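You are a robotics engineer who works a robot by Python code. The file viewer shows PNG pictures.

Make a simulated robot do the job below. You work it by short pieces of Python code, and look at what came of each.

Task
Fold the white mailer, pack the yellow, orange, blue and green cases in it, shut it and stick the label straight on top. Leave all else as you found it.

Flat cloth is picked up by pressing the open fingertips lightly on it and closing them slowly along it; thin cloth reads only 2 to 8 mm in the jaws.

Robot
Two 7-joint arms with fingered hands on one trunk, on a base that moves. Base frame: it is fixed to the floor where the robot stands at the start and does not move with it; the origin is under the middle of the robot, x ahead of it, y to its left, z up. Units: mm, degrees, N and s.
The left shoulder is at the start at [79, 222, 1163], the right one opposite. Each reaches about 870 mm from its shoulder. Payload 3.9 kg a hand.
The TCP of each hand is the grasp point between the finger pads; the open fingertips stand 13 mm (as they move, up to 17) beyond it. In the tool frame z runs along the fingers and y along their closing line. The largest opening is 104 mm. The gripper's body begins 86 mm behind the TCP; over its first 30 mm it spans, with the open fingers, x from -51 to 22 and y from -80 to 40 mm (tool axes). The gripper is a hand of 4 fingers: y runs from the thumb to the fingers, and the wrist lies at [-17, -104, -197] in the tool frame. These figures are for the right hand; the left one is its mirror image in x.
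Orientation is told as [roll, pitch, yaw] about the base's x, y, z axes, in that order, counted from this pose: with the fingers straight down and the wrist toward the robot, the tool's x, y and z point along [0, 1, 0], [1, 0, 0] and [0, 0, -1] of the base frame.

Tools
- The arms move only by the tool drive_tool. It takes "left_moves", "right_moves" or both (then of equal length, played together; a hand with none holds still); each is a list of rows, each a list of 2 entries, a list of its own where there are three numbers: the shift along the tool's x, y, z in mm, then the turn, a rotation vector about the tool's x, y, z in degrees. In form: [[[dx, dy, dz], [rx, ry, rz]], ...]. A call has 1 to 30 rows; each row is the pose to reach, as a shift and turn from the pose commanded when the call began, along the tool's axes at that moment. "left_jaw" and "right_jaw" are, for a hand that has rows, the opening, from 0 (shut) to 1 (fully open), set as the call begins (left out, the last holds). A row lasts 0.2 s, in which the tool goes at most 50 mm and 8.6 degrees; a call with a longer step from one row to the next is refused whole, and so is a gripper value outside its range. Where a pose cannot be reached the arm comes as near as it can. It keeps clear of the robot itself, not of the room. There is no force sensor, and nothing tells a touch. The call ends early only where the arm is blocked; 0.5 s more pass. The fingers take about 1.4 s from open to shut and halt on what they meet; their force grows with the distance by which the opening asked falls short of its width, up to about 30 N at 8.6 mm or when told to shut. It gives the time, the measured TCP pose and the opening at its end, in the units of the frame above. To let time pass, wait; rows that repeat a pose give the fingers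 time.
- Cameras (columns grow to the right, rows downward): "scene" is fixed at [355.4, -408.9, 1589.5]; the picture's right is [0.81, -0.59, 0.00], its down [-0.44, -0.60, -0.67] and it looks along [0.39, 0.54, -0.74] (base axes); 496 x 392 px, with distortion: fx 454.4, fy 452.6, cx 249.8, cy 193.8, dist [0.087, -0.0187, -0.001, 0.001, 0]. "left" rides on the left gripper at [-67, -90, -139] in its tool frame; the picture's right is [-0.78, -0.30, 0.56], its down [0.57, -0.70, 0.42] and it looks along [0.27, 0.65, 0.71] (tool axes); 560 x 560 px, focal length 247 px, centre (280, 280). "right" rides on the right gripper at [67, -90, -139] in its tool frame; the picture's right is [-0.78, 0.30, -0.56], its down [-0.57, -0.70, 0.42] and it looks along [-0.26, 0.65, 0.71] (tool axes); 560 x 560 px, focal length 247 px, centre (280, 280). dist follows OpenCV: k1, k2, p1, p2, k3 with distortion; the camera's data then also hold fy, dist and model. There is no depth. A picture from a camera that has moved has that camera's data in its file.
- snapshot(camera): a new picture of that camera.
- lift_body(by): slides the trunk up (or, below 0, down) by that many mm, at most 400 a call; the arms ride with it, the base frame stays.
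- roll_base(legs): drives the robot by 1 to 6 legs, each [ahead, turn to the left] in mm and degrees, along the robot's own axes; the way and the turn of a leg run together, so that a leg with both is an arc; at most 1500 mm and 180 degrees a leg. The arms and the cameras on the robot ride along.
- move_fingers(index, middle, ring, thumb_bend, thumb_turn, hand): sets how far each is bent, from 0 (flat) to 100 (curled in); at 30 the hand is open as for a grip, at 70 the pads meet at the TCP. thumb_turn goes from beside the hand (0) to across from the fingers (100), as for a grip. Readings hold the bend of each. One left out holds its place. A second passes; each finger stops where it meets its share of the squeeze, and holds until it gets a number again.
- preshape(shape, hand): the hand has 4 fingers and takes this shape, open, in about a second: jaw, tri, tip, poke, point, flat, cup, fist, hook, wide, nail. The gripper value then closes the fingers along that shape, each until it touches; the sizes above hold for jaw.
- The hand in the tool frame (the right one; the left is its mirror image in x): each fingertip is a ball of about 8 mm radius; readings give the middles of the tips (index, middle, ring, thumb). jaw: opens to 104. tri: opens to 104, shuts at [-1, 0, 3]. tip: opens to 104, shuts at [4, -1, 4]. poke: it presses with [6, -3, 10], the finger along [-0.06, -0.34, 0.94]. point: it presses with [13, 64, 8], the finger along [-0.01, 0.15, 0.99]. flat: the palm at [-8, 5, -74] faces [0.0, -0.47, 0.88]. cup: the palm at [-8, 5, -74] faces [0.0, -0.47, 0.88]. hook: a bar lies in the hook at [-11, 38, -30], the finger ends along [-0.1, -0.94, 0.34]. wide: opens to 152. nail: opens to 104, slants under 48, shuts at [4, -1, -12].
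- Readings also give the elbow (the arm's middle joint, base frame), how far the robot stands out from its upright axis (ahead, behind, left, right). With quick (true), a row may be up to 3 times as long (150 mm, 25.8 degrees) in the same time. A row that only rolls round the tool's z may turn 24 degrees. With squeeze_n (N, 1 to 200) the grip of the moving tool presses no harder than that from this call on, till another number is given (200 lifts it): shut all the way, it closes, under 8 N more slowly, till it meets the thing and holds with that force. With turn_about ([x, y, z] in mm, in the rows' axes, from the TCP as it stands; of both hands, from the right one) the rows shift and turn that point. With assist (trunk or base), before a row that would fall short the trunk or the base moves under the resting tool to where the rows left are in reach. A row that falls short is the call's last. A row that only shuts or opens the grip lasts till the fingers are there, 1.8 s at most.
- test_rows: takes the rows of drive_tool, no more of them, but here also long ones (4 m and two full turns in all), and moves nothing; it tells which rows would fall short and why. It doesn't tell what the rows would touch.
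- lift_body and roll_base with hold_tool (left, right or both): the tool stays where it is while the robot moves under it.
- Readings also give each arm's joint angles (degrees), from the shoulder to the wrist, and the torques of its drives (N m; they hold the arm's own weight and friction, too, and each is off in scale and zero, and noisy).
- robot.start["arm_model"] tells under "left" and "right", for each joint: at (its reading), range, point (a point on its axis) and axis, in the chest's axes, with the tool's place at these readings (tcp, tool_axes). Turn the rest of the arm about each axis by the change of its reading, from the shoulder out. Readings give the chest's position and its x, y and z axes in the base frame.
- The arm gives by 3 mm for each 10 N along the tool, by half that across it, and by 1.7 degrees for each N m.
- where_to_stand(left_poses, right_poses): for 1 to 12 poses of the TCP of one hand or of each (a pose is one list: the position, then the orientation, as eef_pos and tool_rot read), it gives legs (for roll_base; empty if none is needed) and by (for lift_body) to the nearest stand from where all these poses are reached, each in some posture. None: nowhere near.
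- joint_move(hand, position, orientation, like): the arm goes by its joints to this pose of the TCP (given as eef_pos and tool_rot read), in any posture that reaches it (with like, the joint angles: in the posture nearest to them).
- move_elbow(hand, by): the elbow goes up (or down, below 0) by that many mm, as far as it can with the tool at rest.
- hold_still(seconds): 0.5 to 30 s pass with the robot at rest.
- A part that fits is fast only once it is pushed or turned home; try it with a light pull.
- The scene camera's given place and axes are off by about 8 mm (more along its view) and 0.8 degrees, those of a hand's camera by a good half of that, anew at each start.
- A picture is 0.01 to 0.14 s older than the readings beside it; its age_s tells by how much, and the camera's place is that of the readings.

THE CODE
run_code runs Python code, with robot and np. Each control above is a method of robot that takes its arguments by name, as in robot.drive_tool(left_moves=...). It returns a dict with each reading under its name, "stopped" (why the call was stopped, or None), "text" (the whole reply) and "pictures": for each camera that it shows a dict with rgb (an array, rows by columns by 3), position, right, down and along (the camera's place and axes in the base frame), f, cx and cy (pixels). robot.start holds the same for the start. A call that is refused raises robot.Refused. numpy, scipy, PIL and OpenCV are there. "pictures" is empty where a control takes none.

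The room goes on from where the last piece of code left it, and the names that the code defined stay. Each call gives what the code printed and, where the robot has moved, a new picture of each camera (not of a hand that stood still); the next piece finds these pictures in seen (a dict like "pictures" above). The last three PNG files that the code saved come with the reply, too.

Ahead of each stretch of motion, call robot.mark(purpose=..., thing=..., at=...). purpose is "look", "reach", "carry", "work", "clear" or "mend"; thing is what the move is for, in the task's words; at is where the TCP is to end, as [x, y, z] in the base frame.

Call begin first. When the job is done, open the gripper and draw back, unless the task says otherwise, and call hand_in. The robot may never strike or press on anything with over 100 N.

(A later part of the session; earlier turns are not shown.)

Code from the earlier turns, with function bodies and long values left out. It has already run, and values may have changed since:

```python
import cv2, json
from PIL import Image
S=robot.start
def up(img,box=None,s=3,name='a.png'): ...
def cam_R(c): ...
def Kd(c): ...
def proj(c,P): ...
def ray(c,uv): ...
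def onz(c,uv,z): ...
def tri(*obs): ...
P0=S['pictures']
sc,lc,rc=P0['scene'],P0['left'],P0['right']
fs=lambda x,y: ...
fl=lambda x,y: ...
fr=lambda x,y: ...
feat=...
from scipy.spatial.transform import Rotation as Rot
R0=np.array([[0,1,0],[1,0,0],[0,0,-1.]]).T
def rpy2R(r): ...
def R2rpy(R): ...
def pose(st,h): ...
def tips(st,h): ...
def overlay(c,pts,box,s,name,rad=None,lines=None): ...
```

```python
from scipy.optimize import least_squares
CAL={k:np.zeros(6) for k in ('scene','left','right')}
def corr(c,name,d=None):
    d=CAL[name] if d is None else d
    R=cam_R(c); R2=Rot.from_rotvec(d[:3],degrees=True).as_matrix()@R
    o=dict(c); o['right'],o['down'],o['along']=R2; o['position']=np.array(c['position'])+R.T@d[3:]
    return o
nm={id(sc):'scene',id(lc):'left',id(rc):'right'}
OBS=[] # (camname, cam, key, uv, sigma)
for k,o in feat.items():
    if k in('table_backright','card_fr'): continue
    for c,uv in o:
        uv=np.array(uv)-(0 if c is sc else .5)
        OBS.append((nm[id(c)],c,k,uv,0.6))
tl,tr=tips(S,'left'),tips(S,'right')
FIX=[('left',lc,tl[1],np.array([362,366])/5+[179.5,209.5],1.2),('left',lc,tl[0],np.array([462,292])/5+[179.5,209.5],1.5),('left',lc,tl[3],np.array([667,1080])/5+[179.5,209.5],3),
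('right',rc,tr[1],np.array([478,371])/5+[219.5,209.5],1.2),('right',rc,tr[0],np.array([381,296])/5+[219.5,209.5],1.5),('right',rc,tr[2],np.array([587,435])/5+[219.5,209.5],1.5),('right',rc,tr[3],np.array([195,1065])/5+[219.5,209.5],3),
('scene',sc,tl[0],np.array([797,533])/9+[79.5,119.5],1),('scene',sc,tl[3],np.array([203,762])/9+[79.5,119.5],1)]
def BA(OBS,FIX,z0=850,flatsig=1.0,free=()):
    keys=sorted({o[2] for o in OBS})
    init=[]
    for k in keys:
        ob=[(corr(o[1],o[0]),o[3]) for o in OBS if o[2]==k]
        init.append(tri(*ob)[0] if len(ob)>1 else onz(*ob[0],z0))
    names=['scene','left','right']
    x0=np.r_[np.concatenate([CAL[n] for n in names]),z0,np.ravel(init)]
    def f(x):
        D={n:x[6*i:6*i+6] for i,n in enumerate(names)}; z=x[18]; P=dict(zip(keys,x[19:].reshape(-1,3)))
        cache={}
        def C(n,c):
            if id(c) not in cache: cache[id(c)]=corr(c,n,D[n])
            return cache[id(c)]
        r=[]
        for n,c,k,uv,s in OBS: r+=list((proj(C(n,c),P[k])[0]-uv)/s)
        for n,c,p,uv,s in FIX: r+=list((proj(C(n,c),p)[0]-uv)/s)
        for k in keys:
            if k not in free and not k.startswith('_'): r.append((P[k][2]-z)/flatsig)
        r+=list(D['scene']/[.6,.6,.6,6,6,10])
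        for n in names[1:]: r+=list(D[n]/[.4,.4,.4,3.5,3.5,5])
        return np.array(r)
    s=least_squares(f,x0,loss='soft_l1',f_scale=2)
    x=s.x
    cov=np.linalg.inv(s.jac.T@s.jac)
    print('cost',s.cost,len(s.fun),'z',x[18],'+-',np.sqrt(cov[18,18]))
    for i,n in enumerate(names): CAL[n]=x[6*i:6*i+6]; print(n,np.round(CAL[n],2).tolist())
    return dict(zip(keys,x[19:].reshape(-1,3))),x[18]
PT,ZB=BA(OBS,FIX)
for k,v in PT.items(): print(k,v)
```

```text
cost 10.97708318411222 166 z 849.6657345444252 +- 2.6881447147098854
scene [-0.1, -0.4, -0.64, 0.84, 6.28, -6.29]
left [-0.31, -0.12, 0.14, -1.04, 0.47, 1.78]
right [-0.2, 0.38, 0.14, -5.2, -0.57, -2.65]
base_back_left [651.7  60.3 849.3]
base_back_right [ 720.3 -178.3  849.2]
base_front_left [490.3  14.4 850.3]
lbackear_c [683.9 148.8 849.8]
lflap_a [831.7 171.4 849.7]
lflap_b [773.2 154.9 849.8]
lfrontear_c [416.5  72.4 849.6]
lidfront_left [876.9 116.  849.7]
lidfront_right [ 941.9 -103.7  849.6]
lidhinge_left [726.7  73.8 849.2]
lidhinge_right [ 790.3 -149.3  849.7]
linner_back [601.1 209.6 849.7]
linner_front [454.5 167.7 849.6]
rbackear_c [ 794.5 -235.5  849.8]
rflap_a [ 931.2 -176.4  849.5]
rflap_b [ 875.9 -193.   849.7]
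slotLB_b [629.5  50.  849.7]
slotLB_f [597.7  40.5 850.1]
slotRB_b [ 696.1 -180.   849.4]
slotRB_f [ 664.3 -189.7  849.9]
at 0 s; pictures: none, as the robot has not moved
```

```python
a=PT['base_back_left'];b=PT['base_back_right']
v=(a-b)[:2];v/=np.linalg.norm(v); u=np.array([v[1],-v[0]])
print('yaw',np.degrees(np.arctan2(u[1],u[0])))
Wd=(a-PT['base_front_left'])[:2]@u
ctr=(a+b)[:2]/2-u*Wd/2
print(ctr,Wd,np.linalg.norm(a-b))
for k,p in PT.items(): print(k,np.array([(p[:2]-ctr)@u,(p[:2]-ctr)@v]))
def ortho(c,z,ctr,yaw,ur,vr,s=1.5,grid=50):
    # image: up=+u, left=+v
    u=np.array([np.cos(np.radians(yaw)),np.sin(np.radians(yaw))]);v=np.array([-u[1],u[0]])
    U=np.arange(ur[1],ur[0],-1/s);V=np.arange(vr[1],vr[0],-1/s)
    VV,UU=np.meshgrid(V,U)
    P=np.stack([ctr[0]+UU*u[0]+VV*v[0],ctr[1]+UU*u[1]+VV*v[1],np.full(UU.shape,z)],-1).reshape(-1,3)
    uv=projf(c,P).reshape(UU.shape+(2,)).astype(np.float32)
    im=cv2.remap(c['rgb'],uv[...,0],uv[...,1],cv2.INTER_CUBIC)
    if grid:
        ov=im.copy()
        for g in range(int(np.ceil(ur[0]/grid))*grid,int(ur[1])+1,grid):
            y=int(round((ur[1]-g)*s)); cv2.line(ov,(0,y),(im.shape[1],y),(255,0,0),1); cv2.putText(im,str(g),(2,y-2),0,.45,(0,0,255),1);cv2.putText(ov,str(g),(2,y-2),0,.45,(0,0,255),1)
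        for g in range(int(np.ceil(vr[0]/grid))*grid,int(vr[1])+1,grid):
            x=int(round((vr[1]-g)*s)); cv2.line(ov,(x,0),(x,im.shape[0]),(255,0,0),1); cv2.putText(im,str(g),(x+2,12),0,.45,(0,0,255),1);cv2.putText(ov,str(g),(x+2,12),0,.45,(0,0,255),1)
        im=cv2.addWeighted(im,.7,ov,.3,0)
    return im
def projf(c,P):
    K,d=Kd(c); Q=(P-c['position'])@cam_R(c).T
    z=np.where(Q[:,2]>1,Q[:,2],np.nan); x=Q[:,0]/z;y=Q[:,1]/z;r2=x*x+y*y
    k=1+d[0]*r2+d[1]*r2*r2
    xd=x*k+2*d[2]*x*y+d[3]*(r2+2*x*x); yd=y*k+d[2]*(r2+2*y*y)+2*d[3]*x*y
    o=np.stack([K[0,0]*xd+K[0,2],K[1,1]*yd+K[1,2]],-1)
    if d[0]!=0: o[r2>2]=np.nan
    return np.nan_to_num(o,nan=-100)
yaw=np.degrees(np.arctan2(u[1],u[0]))
Image.fromarray(ortho(corr(rc,'right'),ZB,ctr,yaw,(-200,420),(-330,330),2)).save('a.png')
Image.fromarray(ortho(corr(lc,'left'),ZB,ctr,yaw,(-200,420),(-330,330),2)).save('b.png')
Image.fromarray(ortho(corr(sc,'scene'),ZB-3,(0,0),0,(300,1300),(-500,1100),1,100)).save('c.png')
```

```text
yaw 16.03820602975321
[605.4 -82.2] 167.80067202663284 248.33689477802957
base_back_left [ 83.9 124.2]
base_back_right [  83.9 -124.2]
base_front_left [-83.9 124.6]
lbackear_c [139.3 200.3]
lflap_a [287.6 181.2]
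lflap_b [226.8 181.5]
lfrontear_c [-138.9  200.7]
lidfront_left [315.7 115.5]
lidfront_right [ 317.5 -113.7]
lidhinge_left [159.7 116.4]
lidhinge_right [ 159.2 -115.6]
linner_back [ 76.6 281.6]
linner_front [-75.9 281.8]
rbackear_c [ 139.4 -199.6]
rflap_a [ 287.2 -180.6]
rflap_b [ 229.4 -181.2]
slotLB_b [ 59.7 120.4]
slotLB_f [ 26.5 120.1]
slotRB_b [  60.2 -119.1]
slotRB_f [  27.  -119.6]
at 0 s; pictures: a.png, b.png, c.png
```

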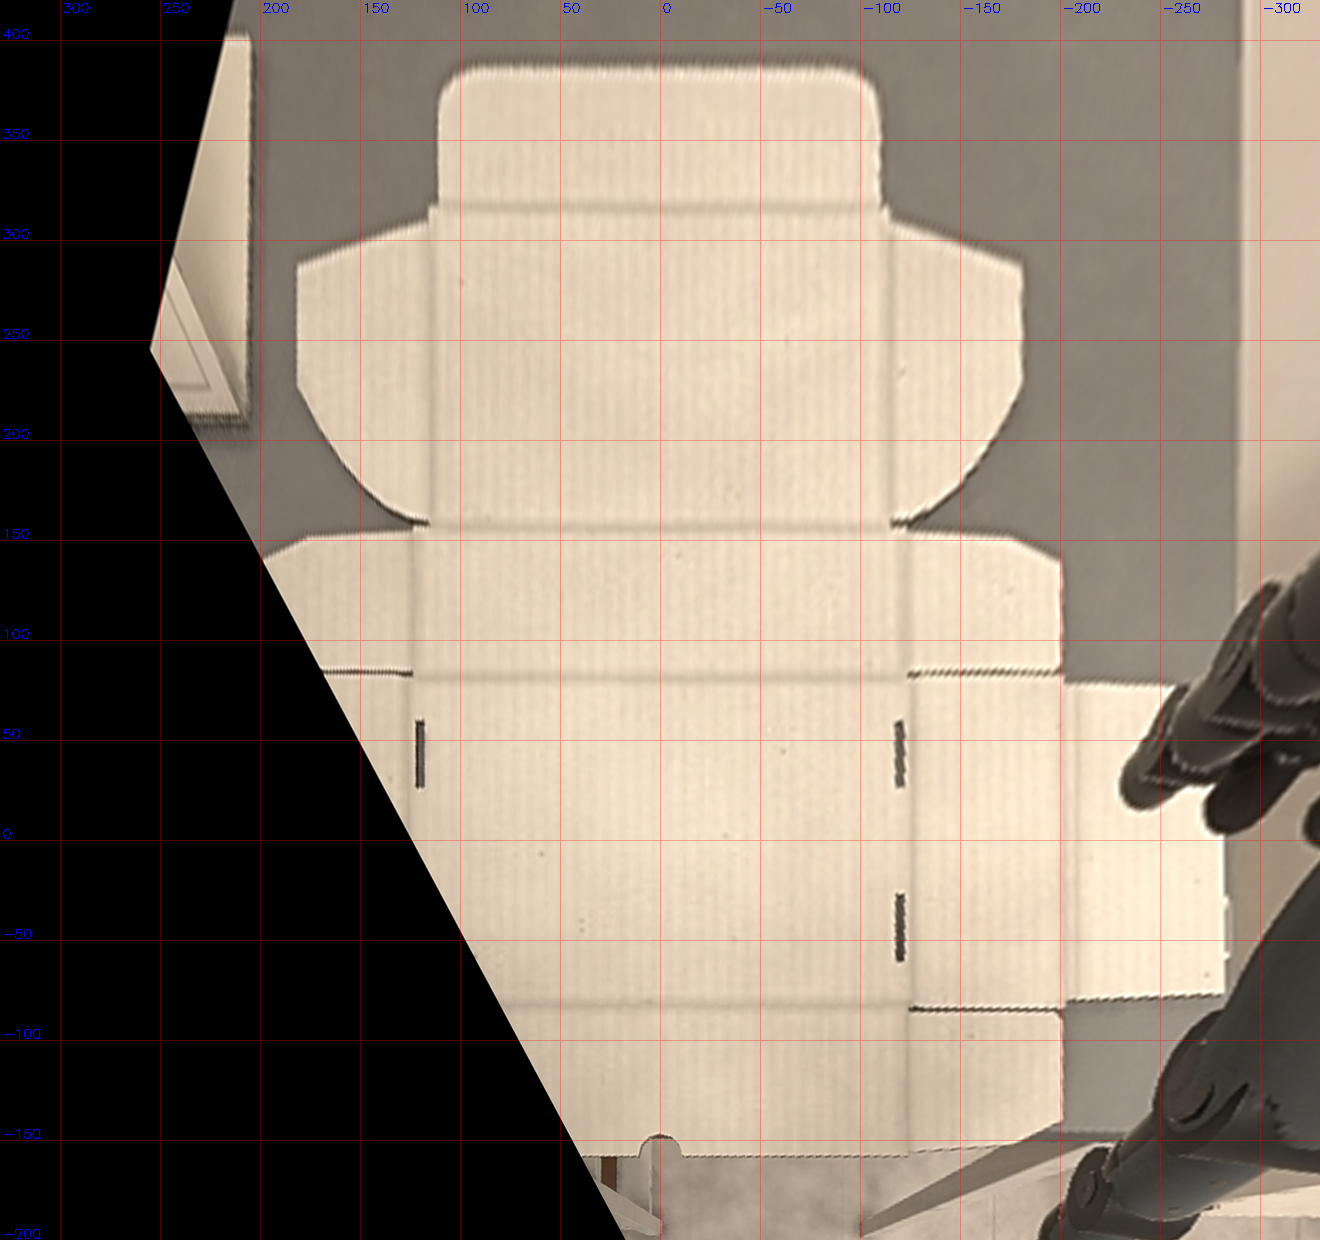

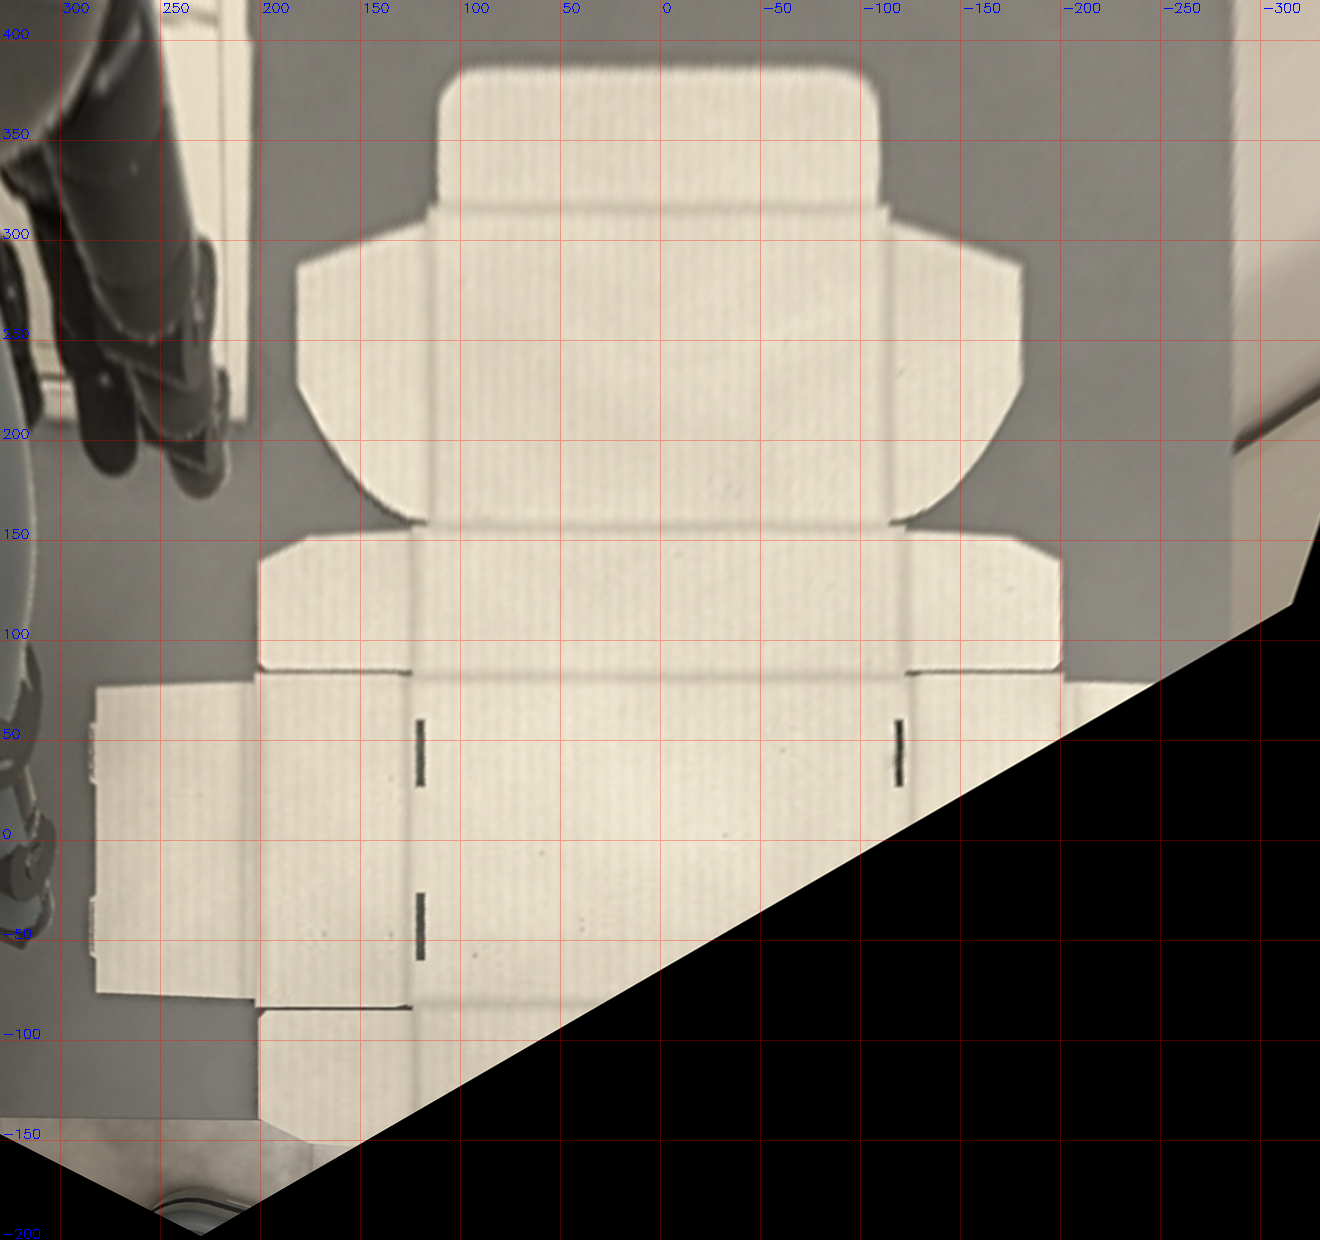

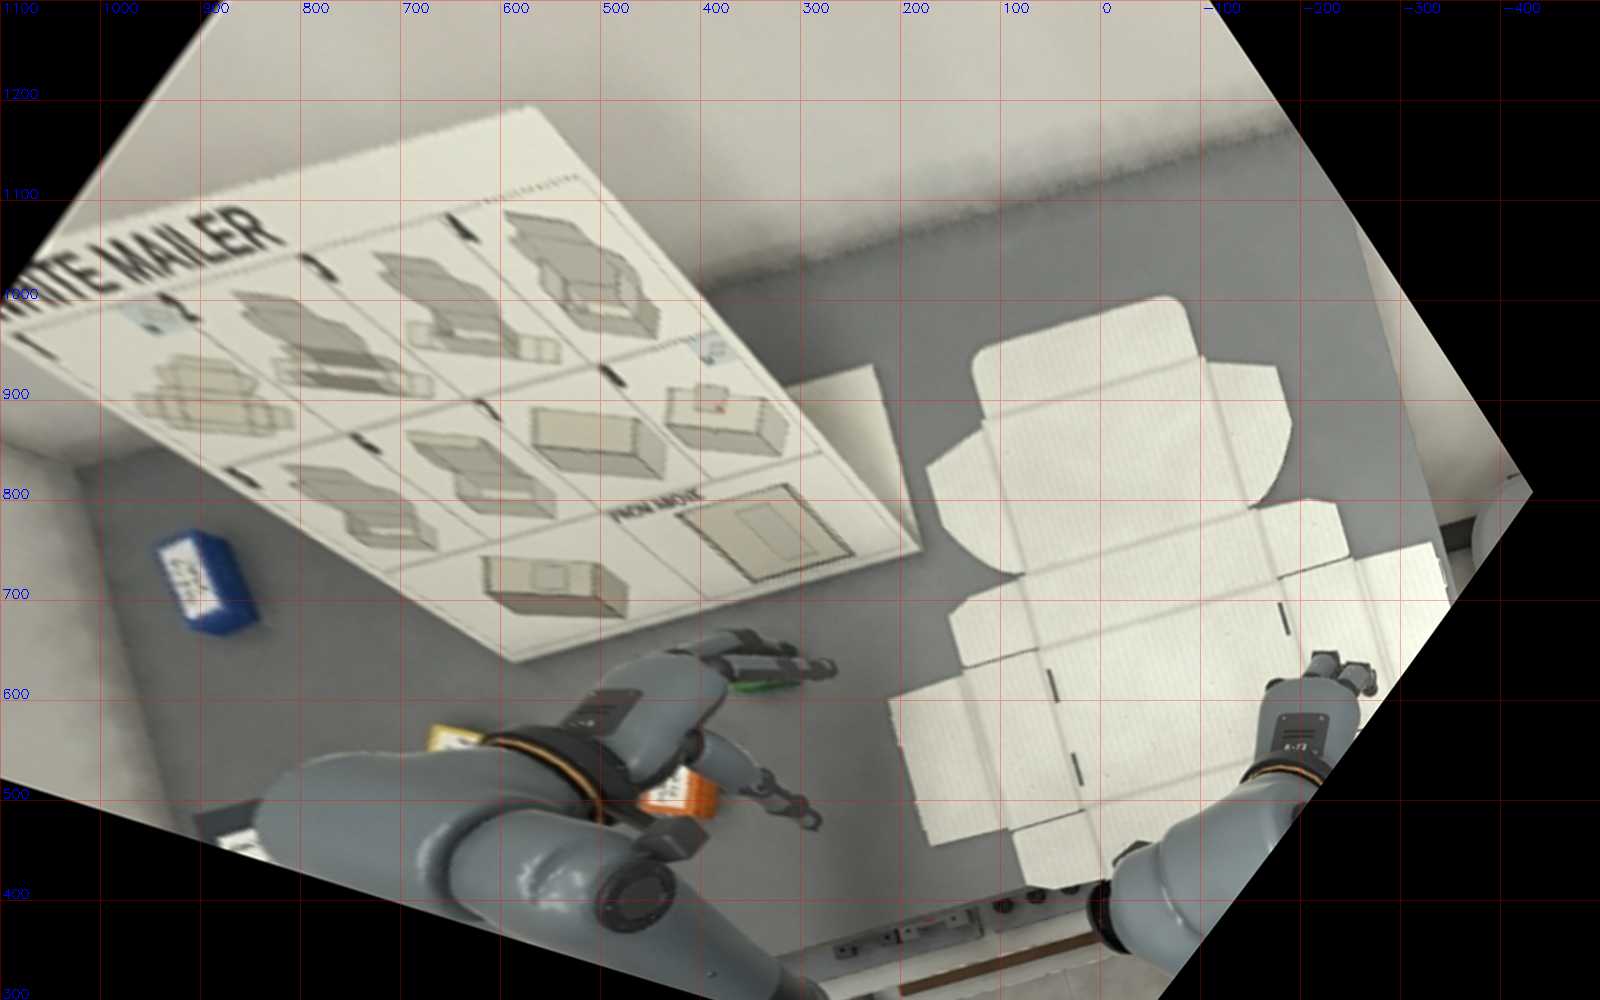

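```python
def gam(img,g=0.6): return (255*(img/255.)**g).astype(np.uint8)
up(gam(rc['rgb']),(230,210,420,460),6,'a.png')
up(gam(sc['rgb']),(0,60,190,230),7,'b.png')
up(sc['rgb'],(0,200,170,392),6,'c.png')
```

```text
at 0 s; pictures: a.png, b.png, c.png
```

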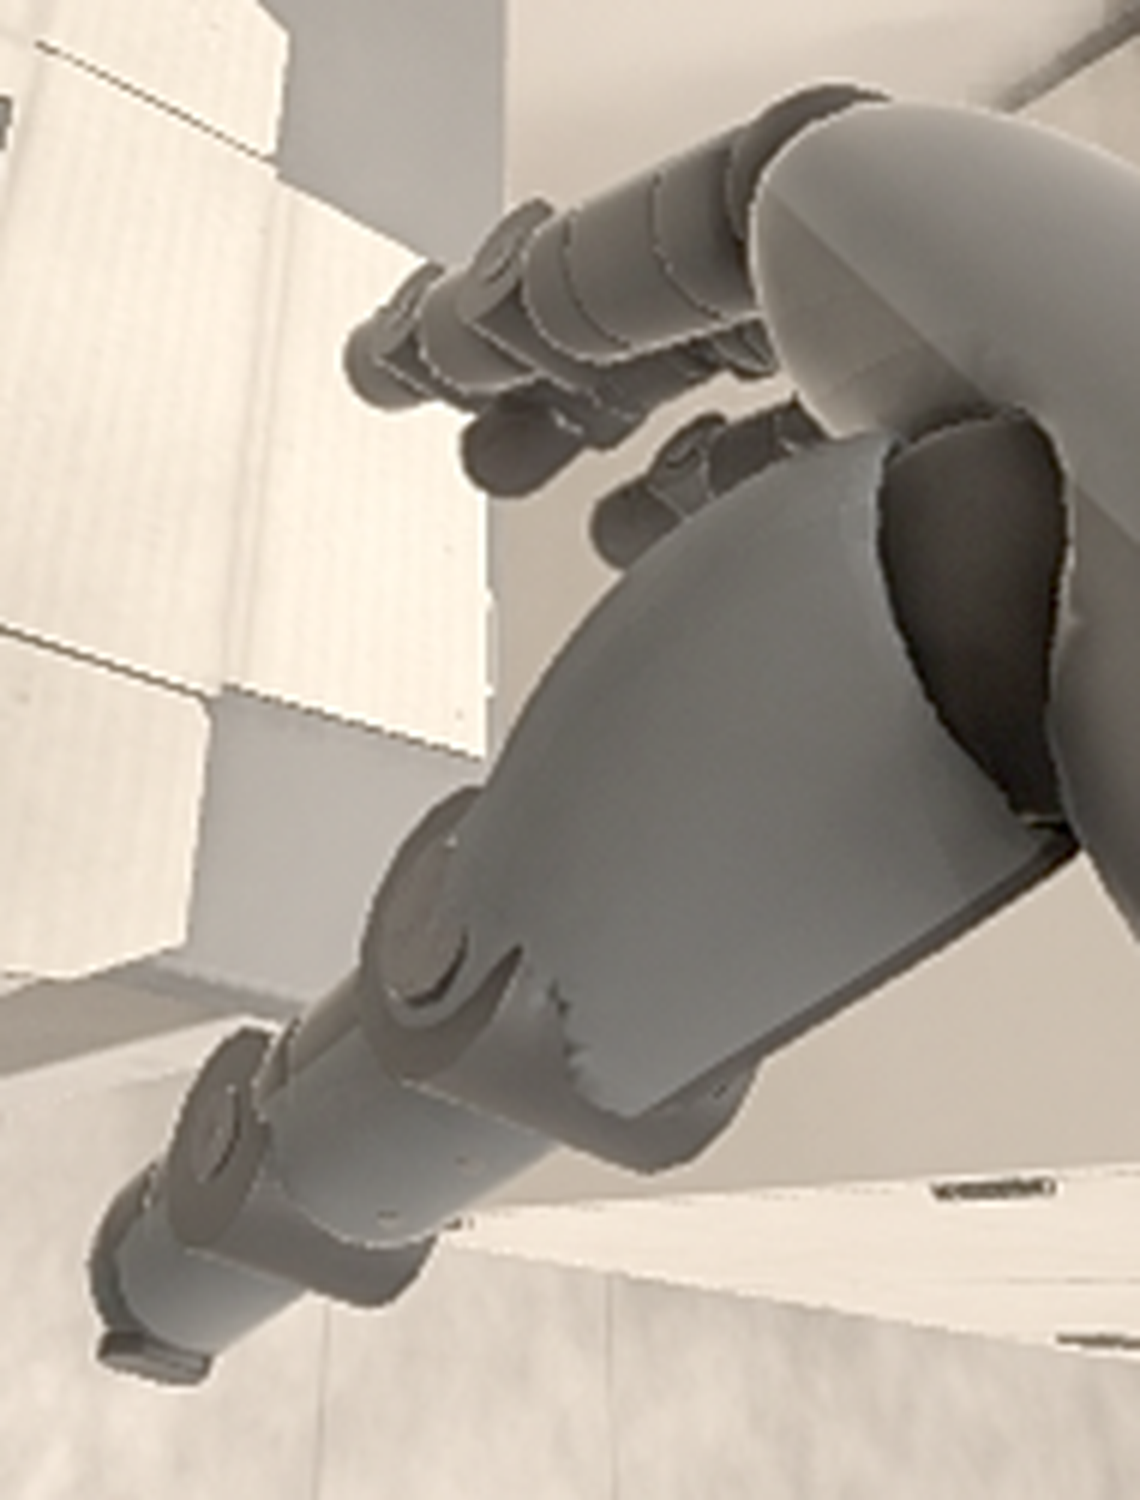

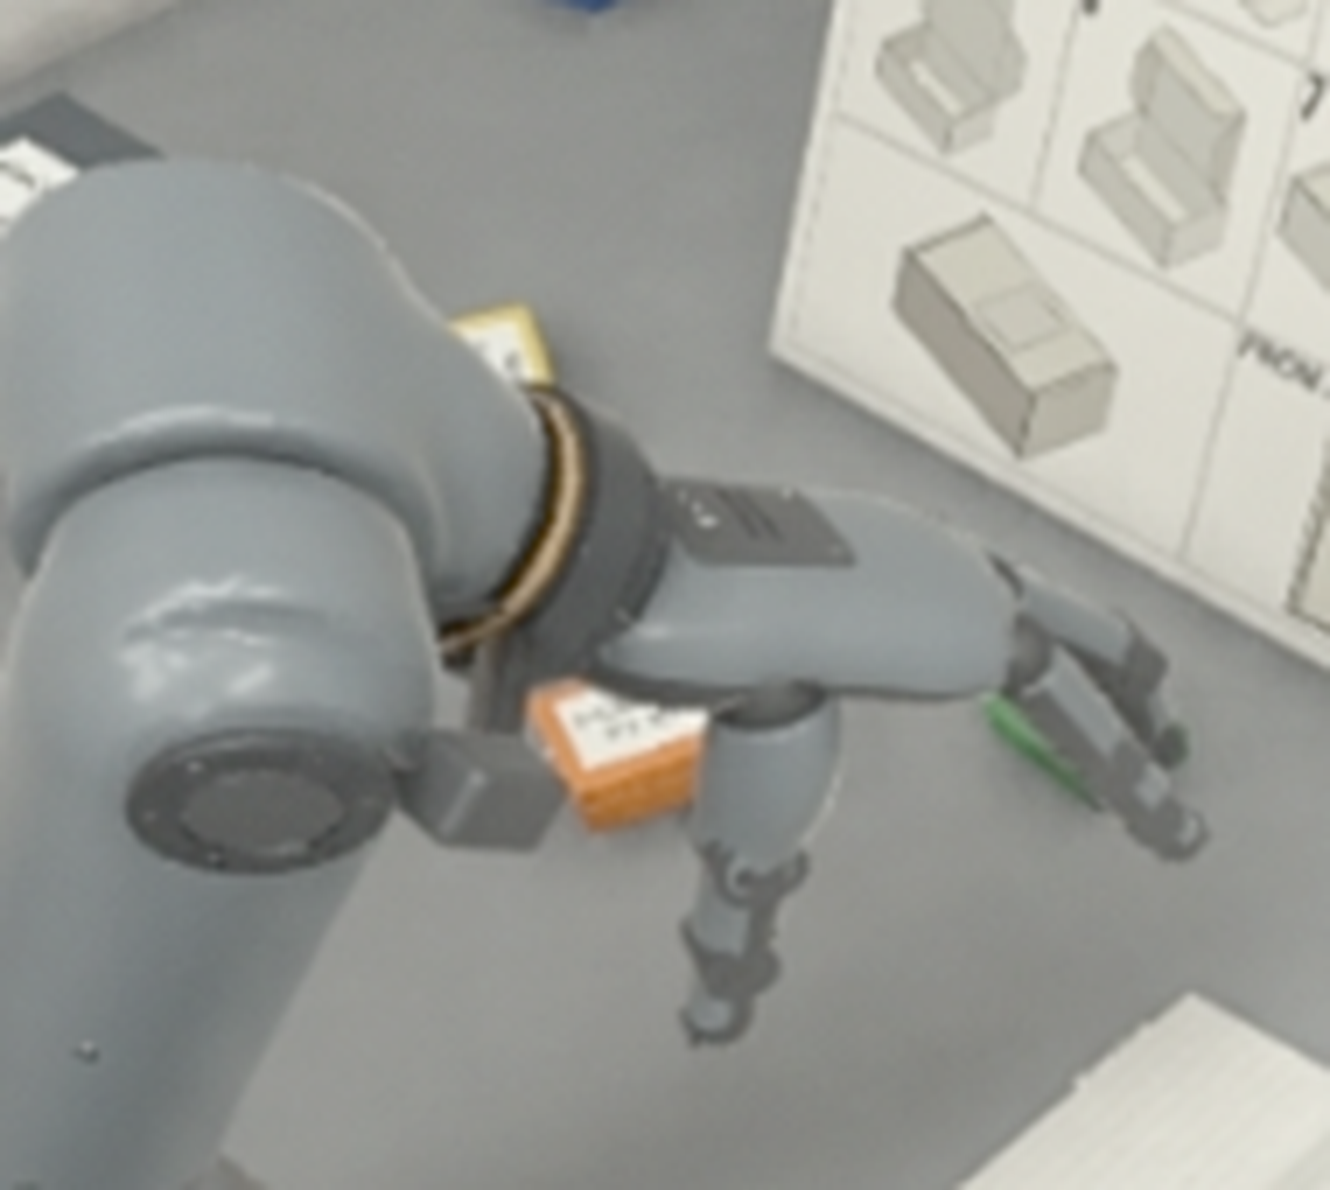

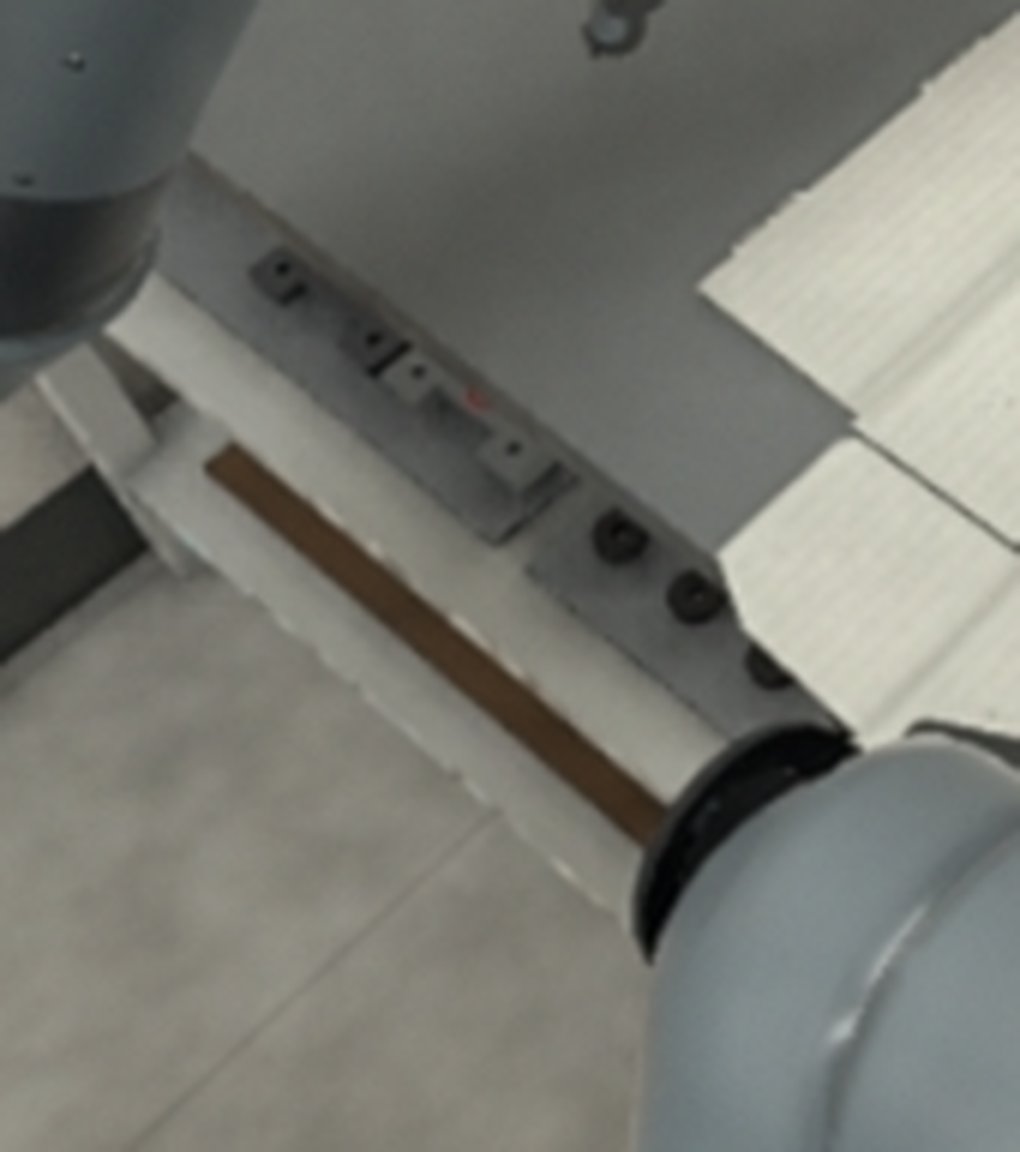

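```python
YAW=16.04; CTR=np.array([605.4,-82.2]); ZT=848.
def Rz(a): return Rot.from_euler('z',a,degrees=True).as_matrix()
def B2W(p): return np.array(p,float)@Rz(YAW).T+[CTR[0],CTR[1],ZT]
def W2B(p): return (np.array(p,float)-[CTR[0],CTR[1],ZT])@Rz(YAW)
scC,lcC,rcC=corr(sc,'scene'),corr(lc,'left'),corr(rc,'right')
print('robot',W2B([0,0,0]))
for n,c,uv,z in [('table leg foot',rcC,(163,406),0),('rack foot r',rcC,(28,388),0),('rack foot r2',rcC,(38,380),0),('rack foot l',scC,(30,296),0),('base',lcC,(506,540),250),('base',lcC,(520,516),250),('base',lcC,(559,506),250),('base r',rcC,(11,520),250),('base r',rcC,(0,500),250),('base r',rcC,(5,550),250)]:
    p=onz(c,uv,z); print(n,p,W2B(p))
Image.fromarray(np.hstack([ortho(rcC,0,CTR,YAW,(-900,900),(-600,900),.5,200),ortho(lcC,0,CTR,YAW,(-900,900),(-600,900),.5,200)])).save('a.png')
Image.fromarray(ortho(scC,ZT,CTR,YAW,(-200,600),(-350,1150),1,100)).save('b.png')
Image.fromarray(ortho(lcC,ZT,CTR,YAW,(-200,600),(-350,1150),1,100)).save('c.png')
```

```text
robot [-559.1  246.3 -848. ]
table leg foot [ 550.  -364.3    0. ] [-131.2 -255.8 -848. ]
rack foot r [435.6  28.3   0. ] [-132.6  153.1 -848. ]
rack foot r2 [463.9  23.7   0. ] [-106.7  140.8 -848. ]
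rack foot l [212.6 823.2   0. ] [-127.3  978.6 -848. ]
base [238.2 160.  250. ] [-286.   334.2 -598. ]
base [264.5 107.1 250. ] [-275.3  276.1 -598. ]
base [261.7  30.9 250. ] [-299.1  203.7 -598. ]
base r [ 225.3 -175.4  250. ] [-391.    15.5 -598. ]
base r [ 246.4 -133.7  250. ] [-359.2   49.7 -598. ]
base r [ 186.7 -201.   250. ] [-435.3    1.5 -598. ]
at 0 s; pictures: a.png, b.png, c.png
```

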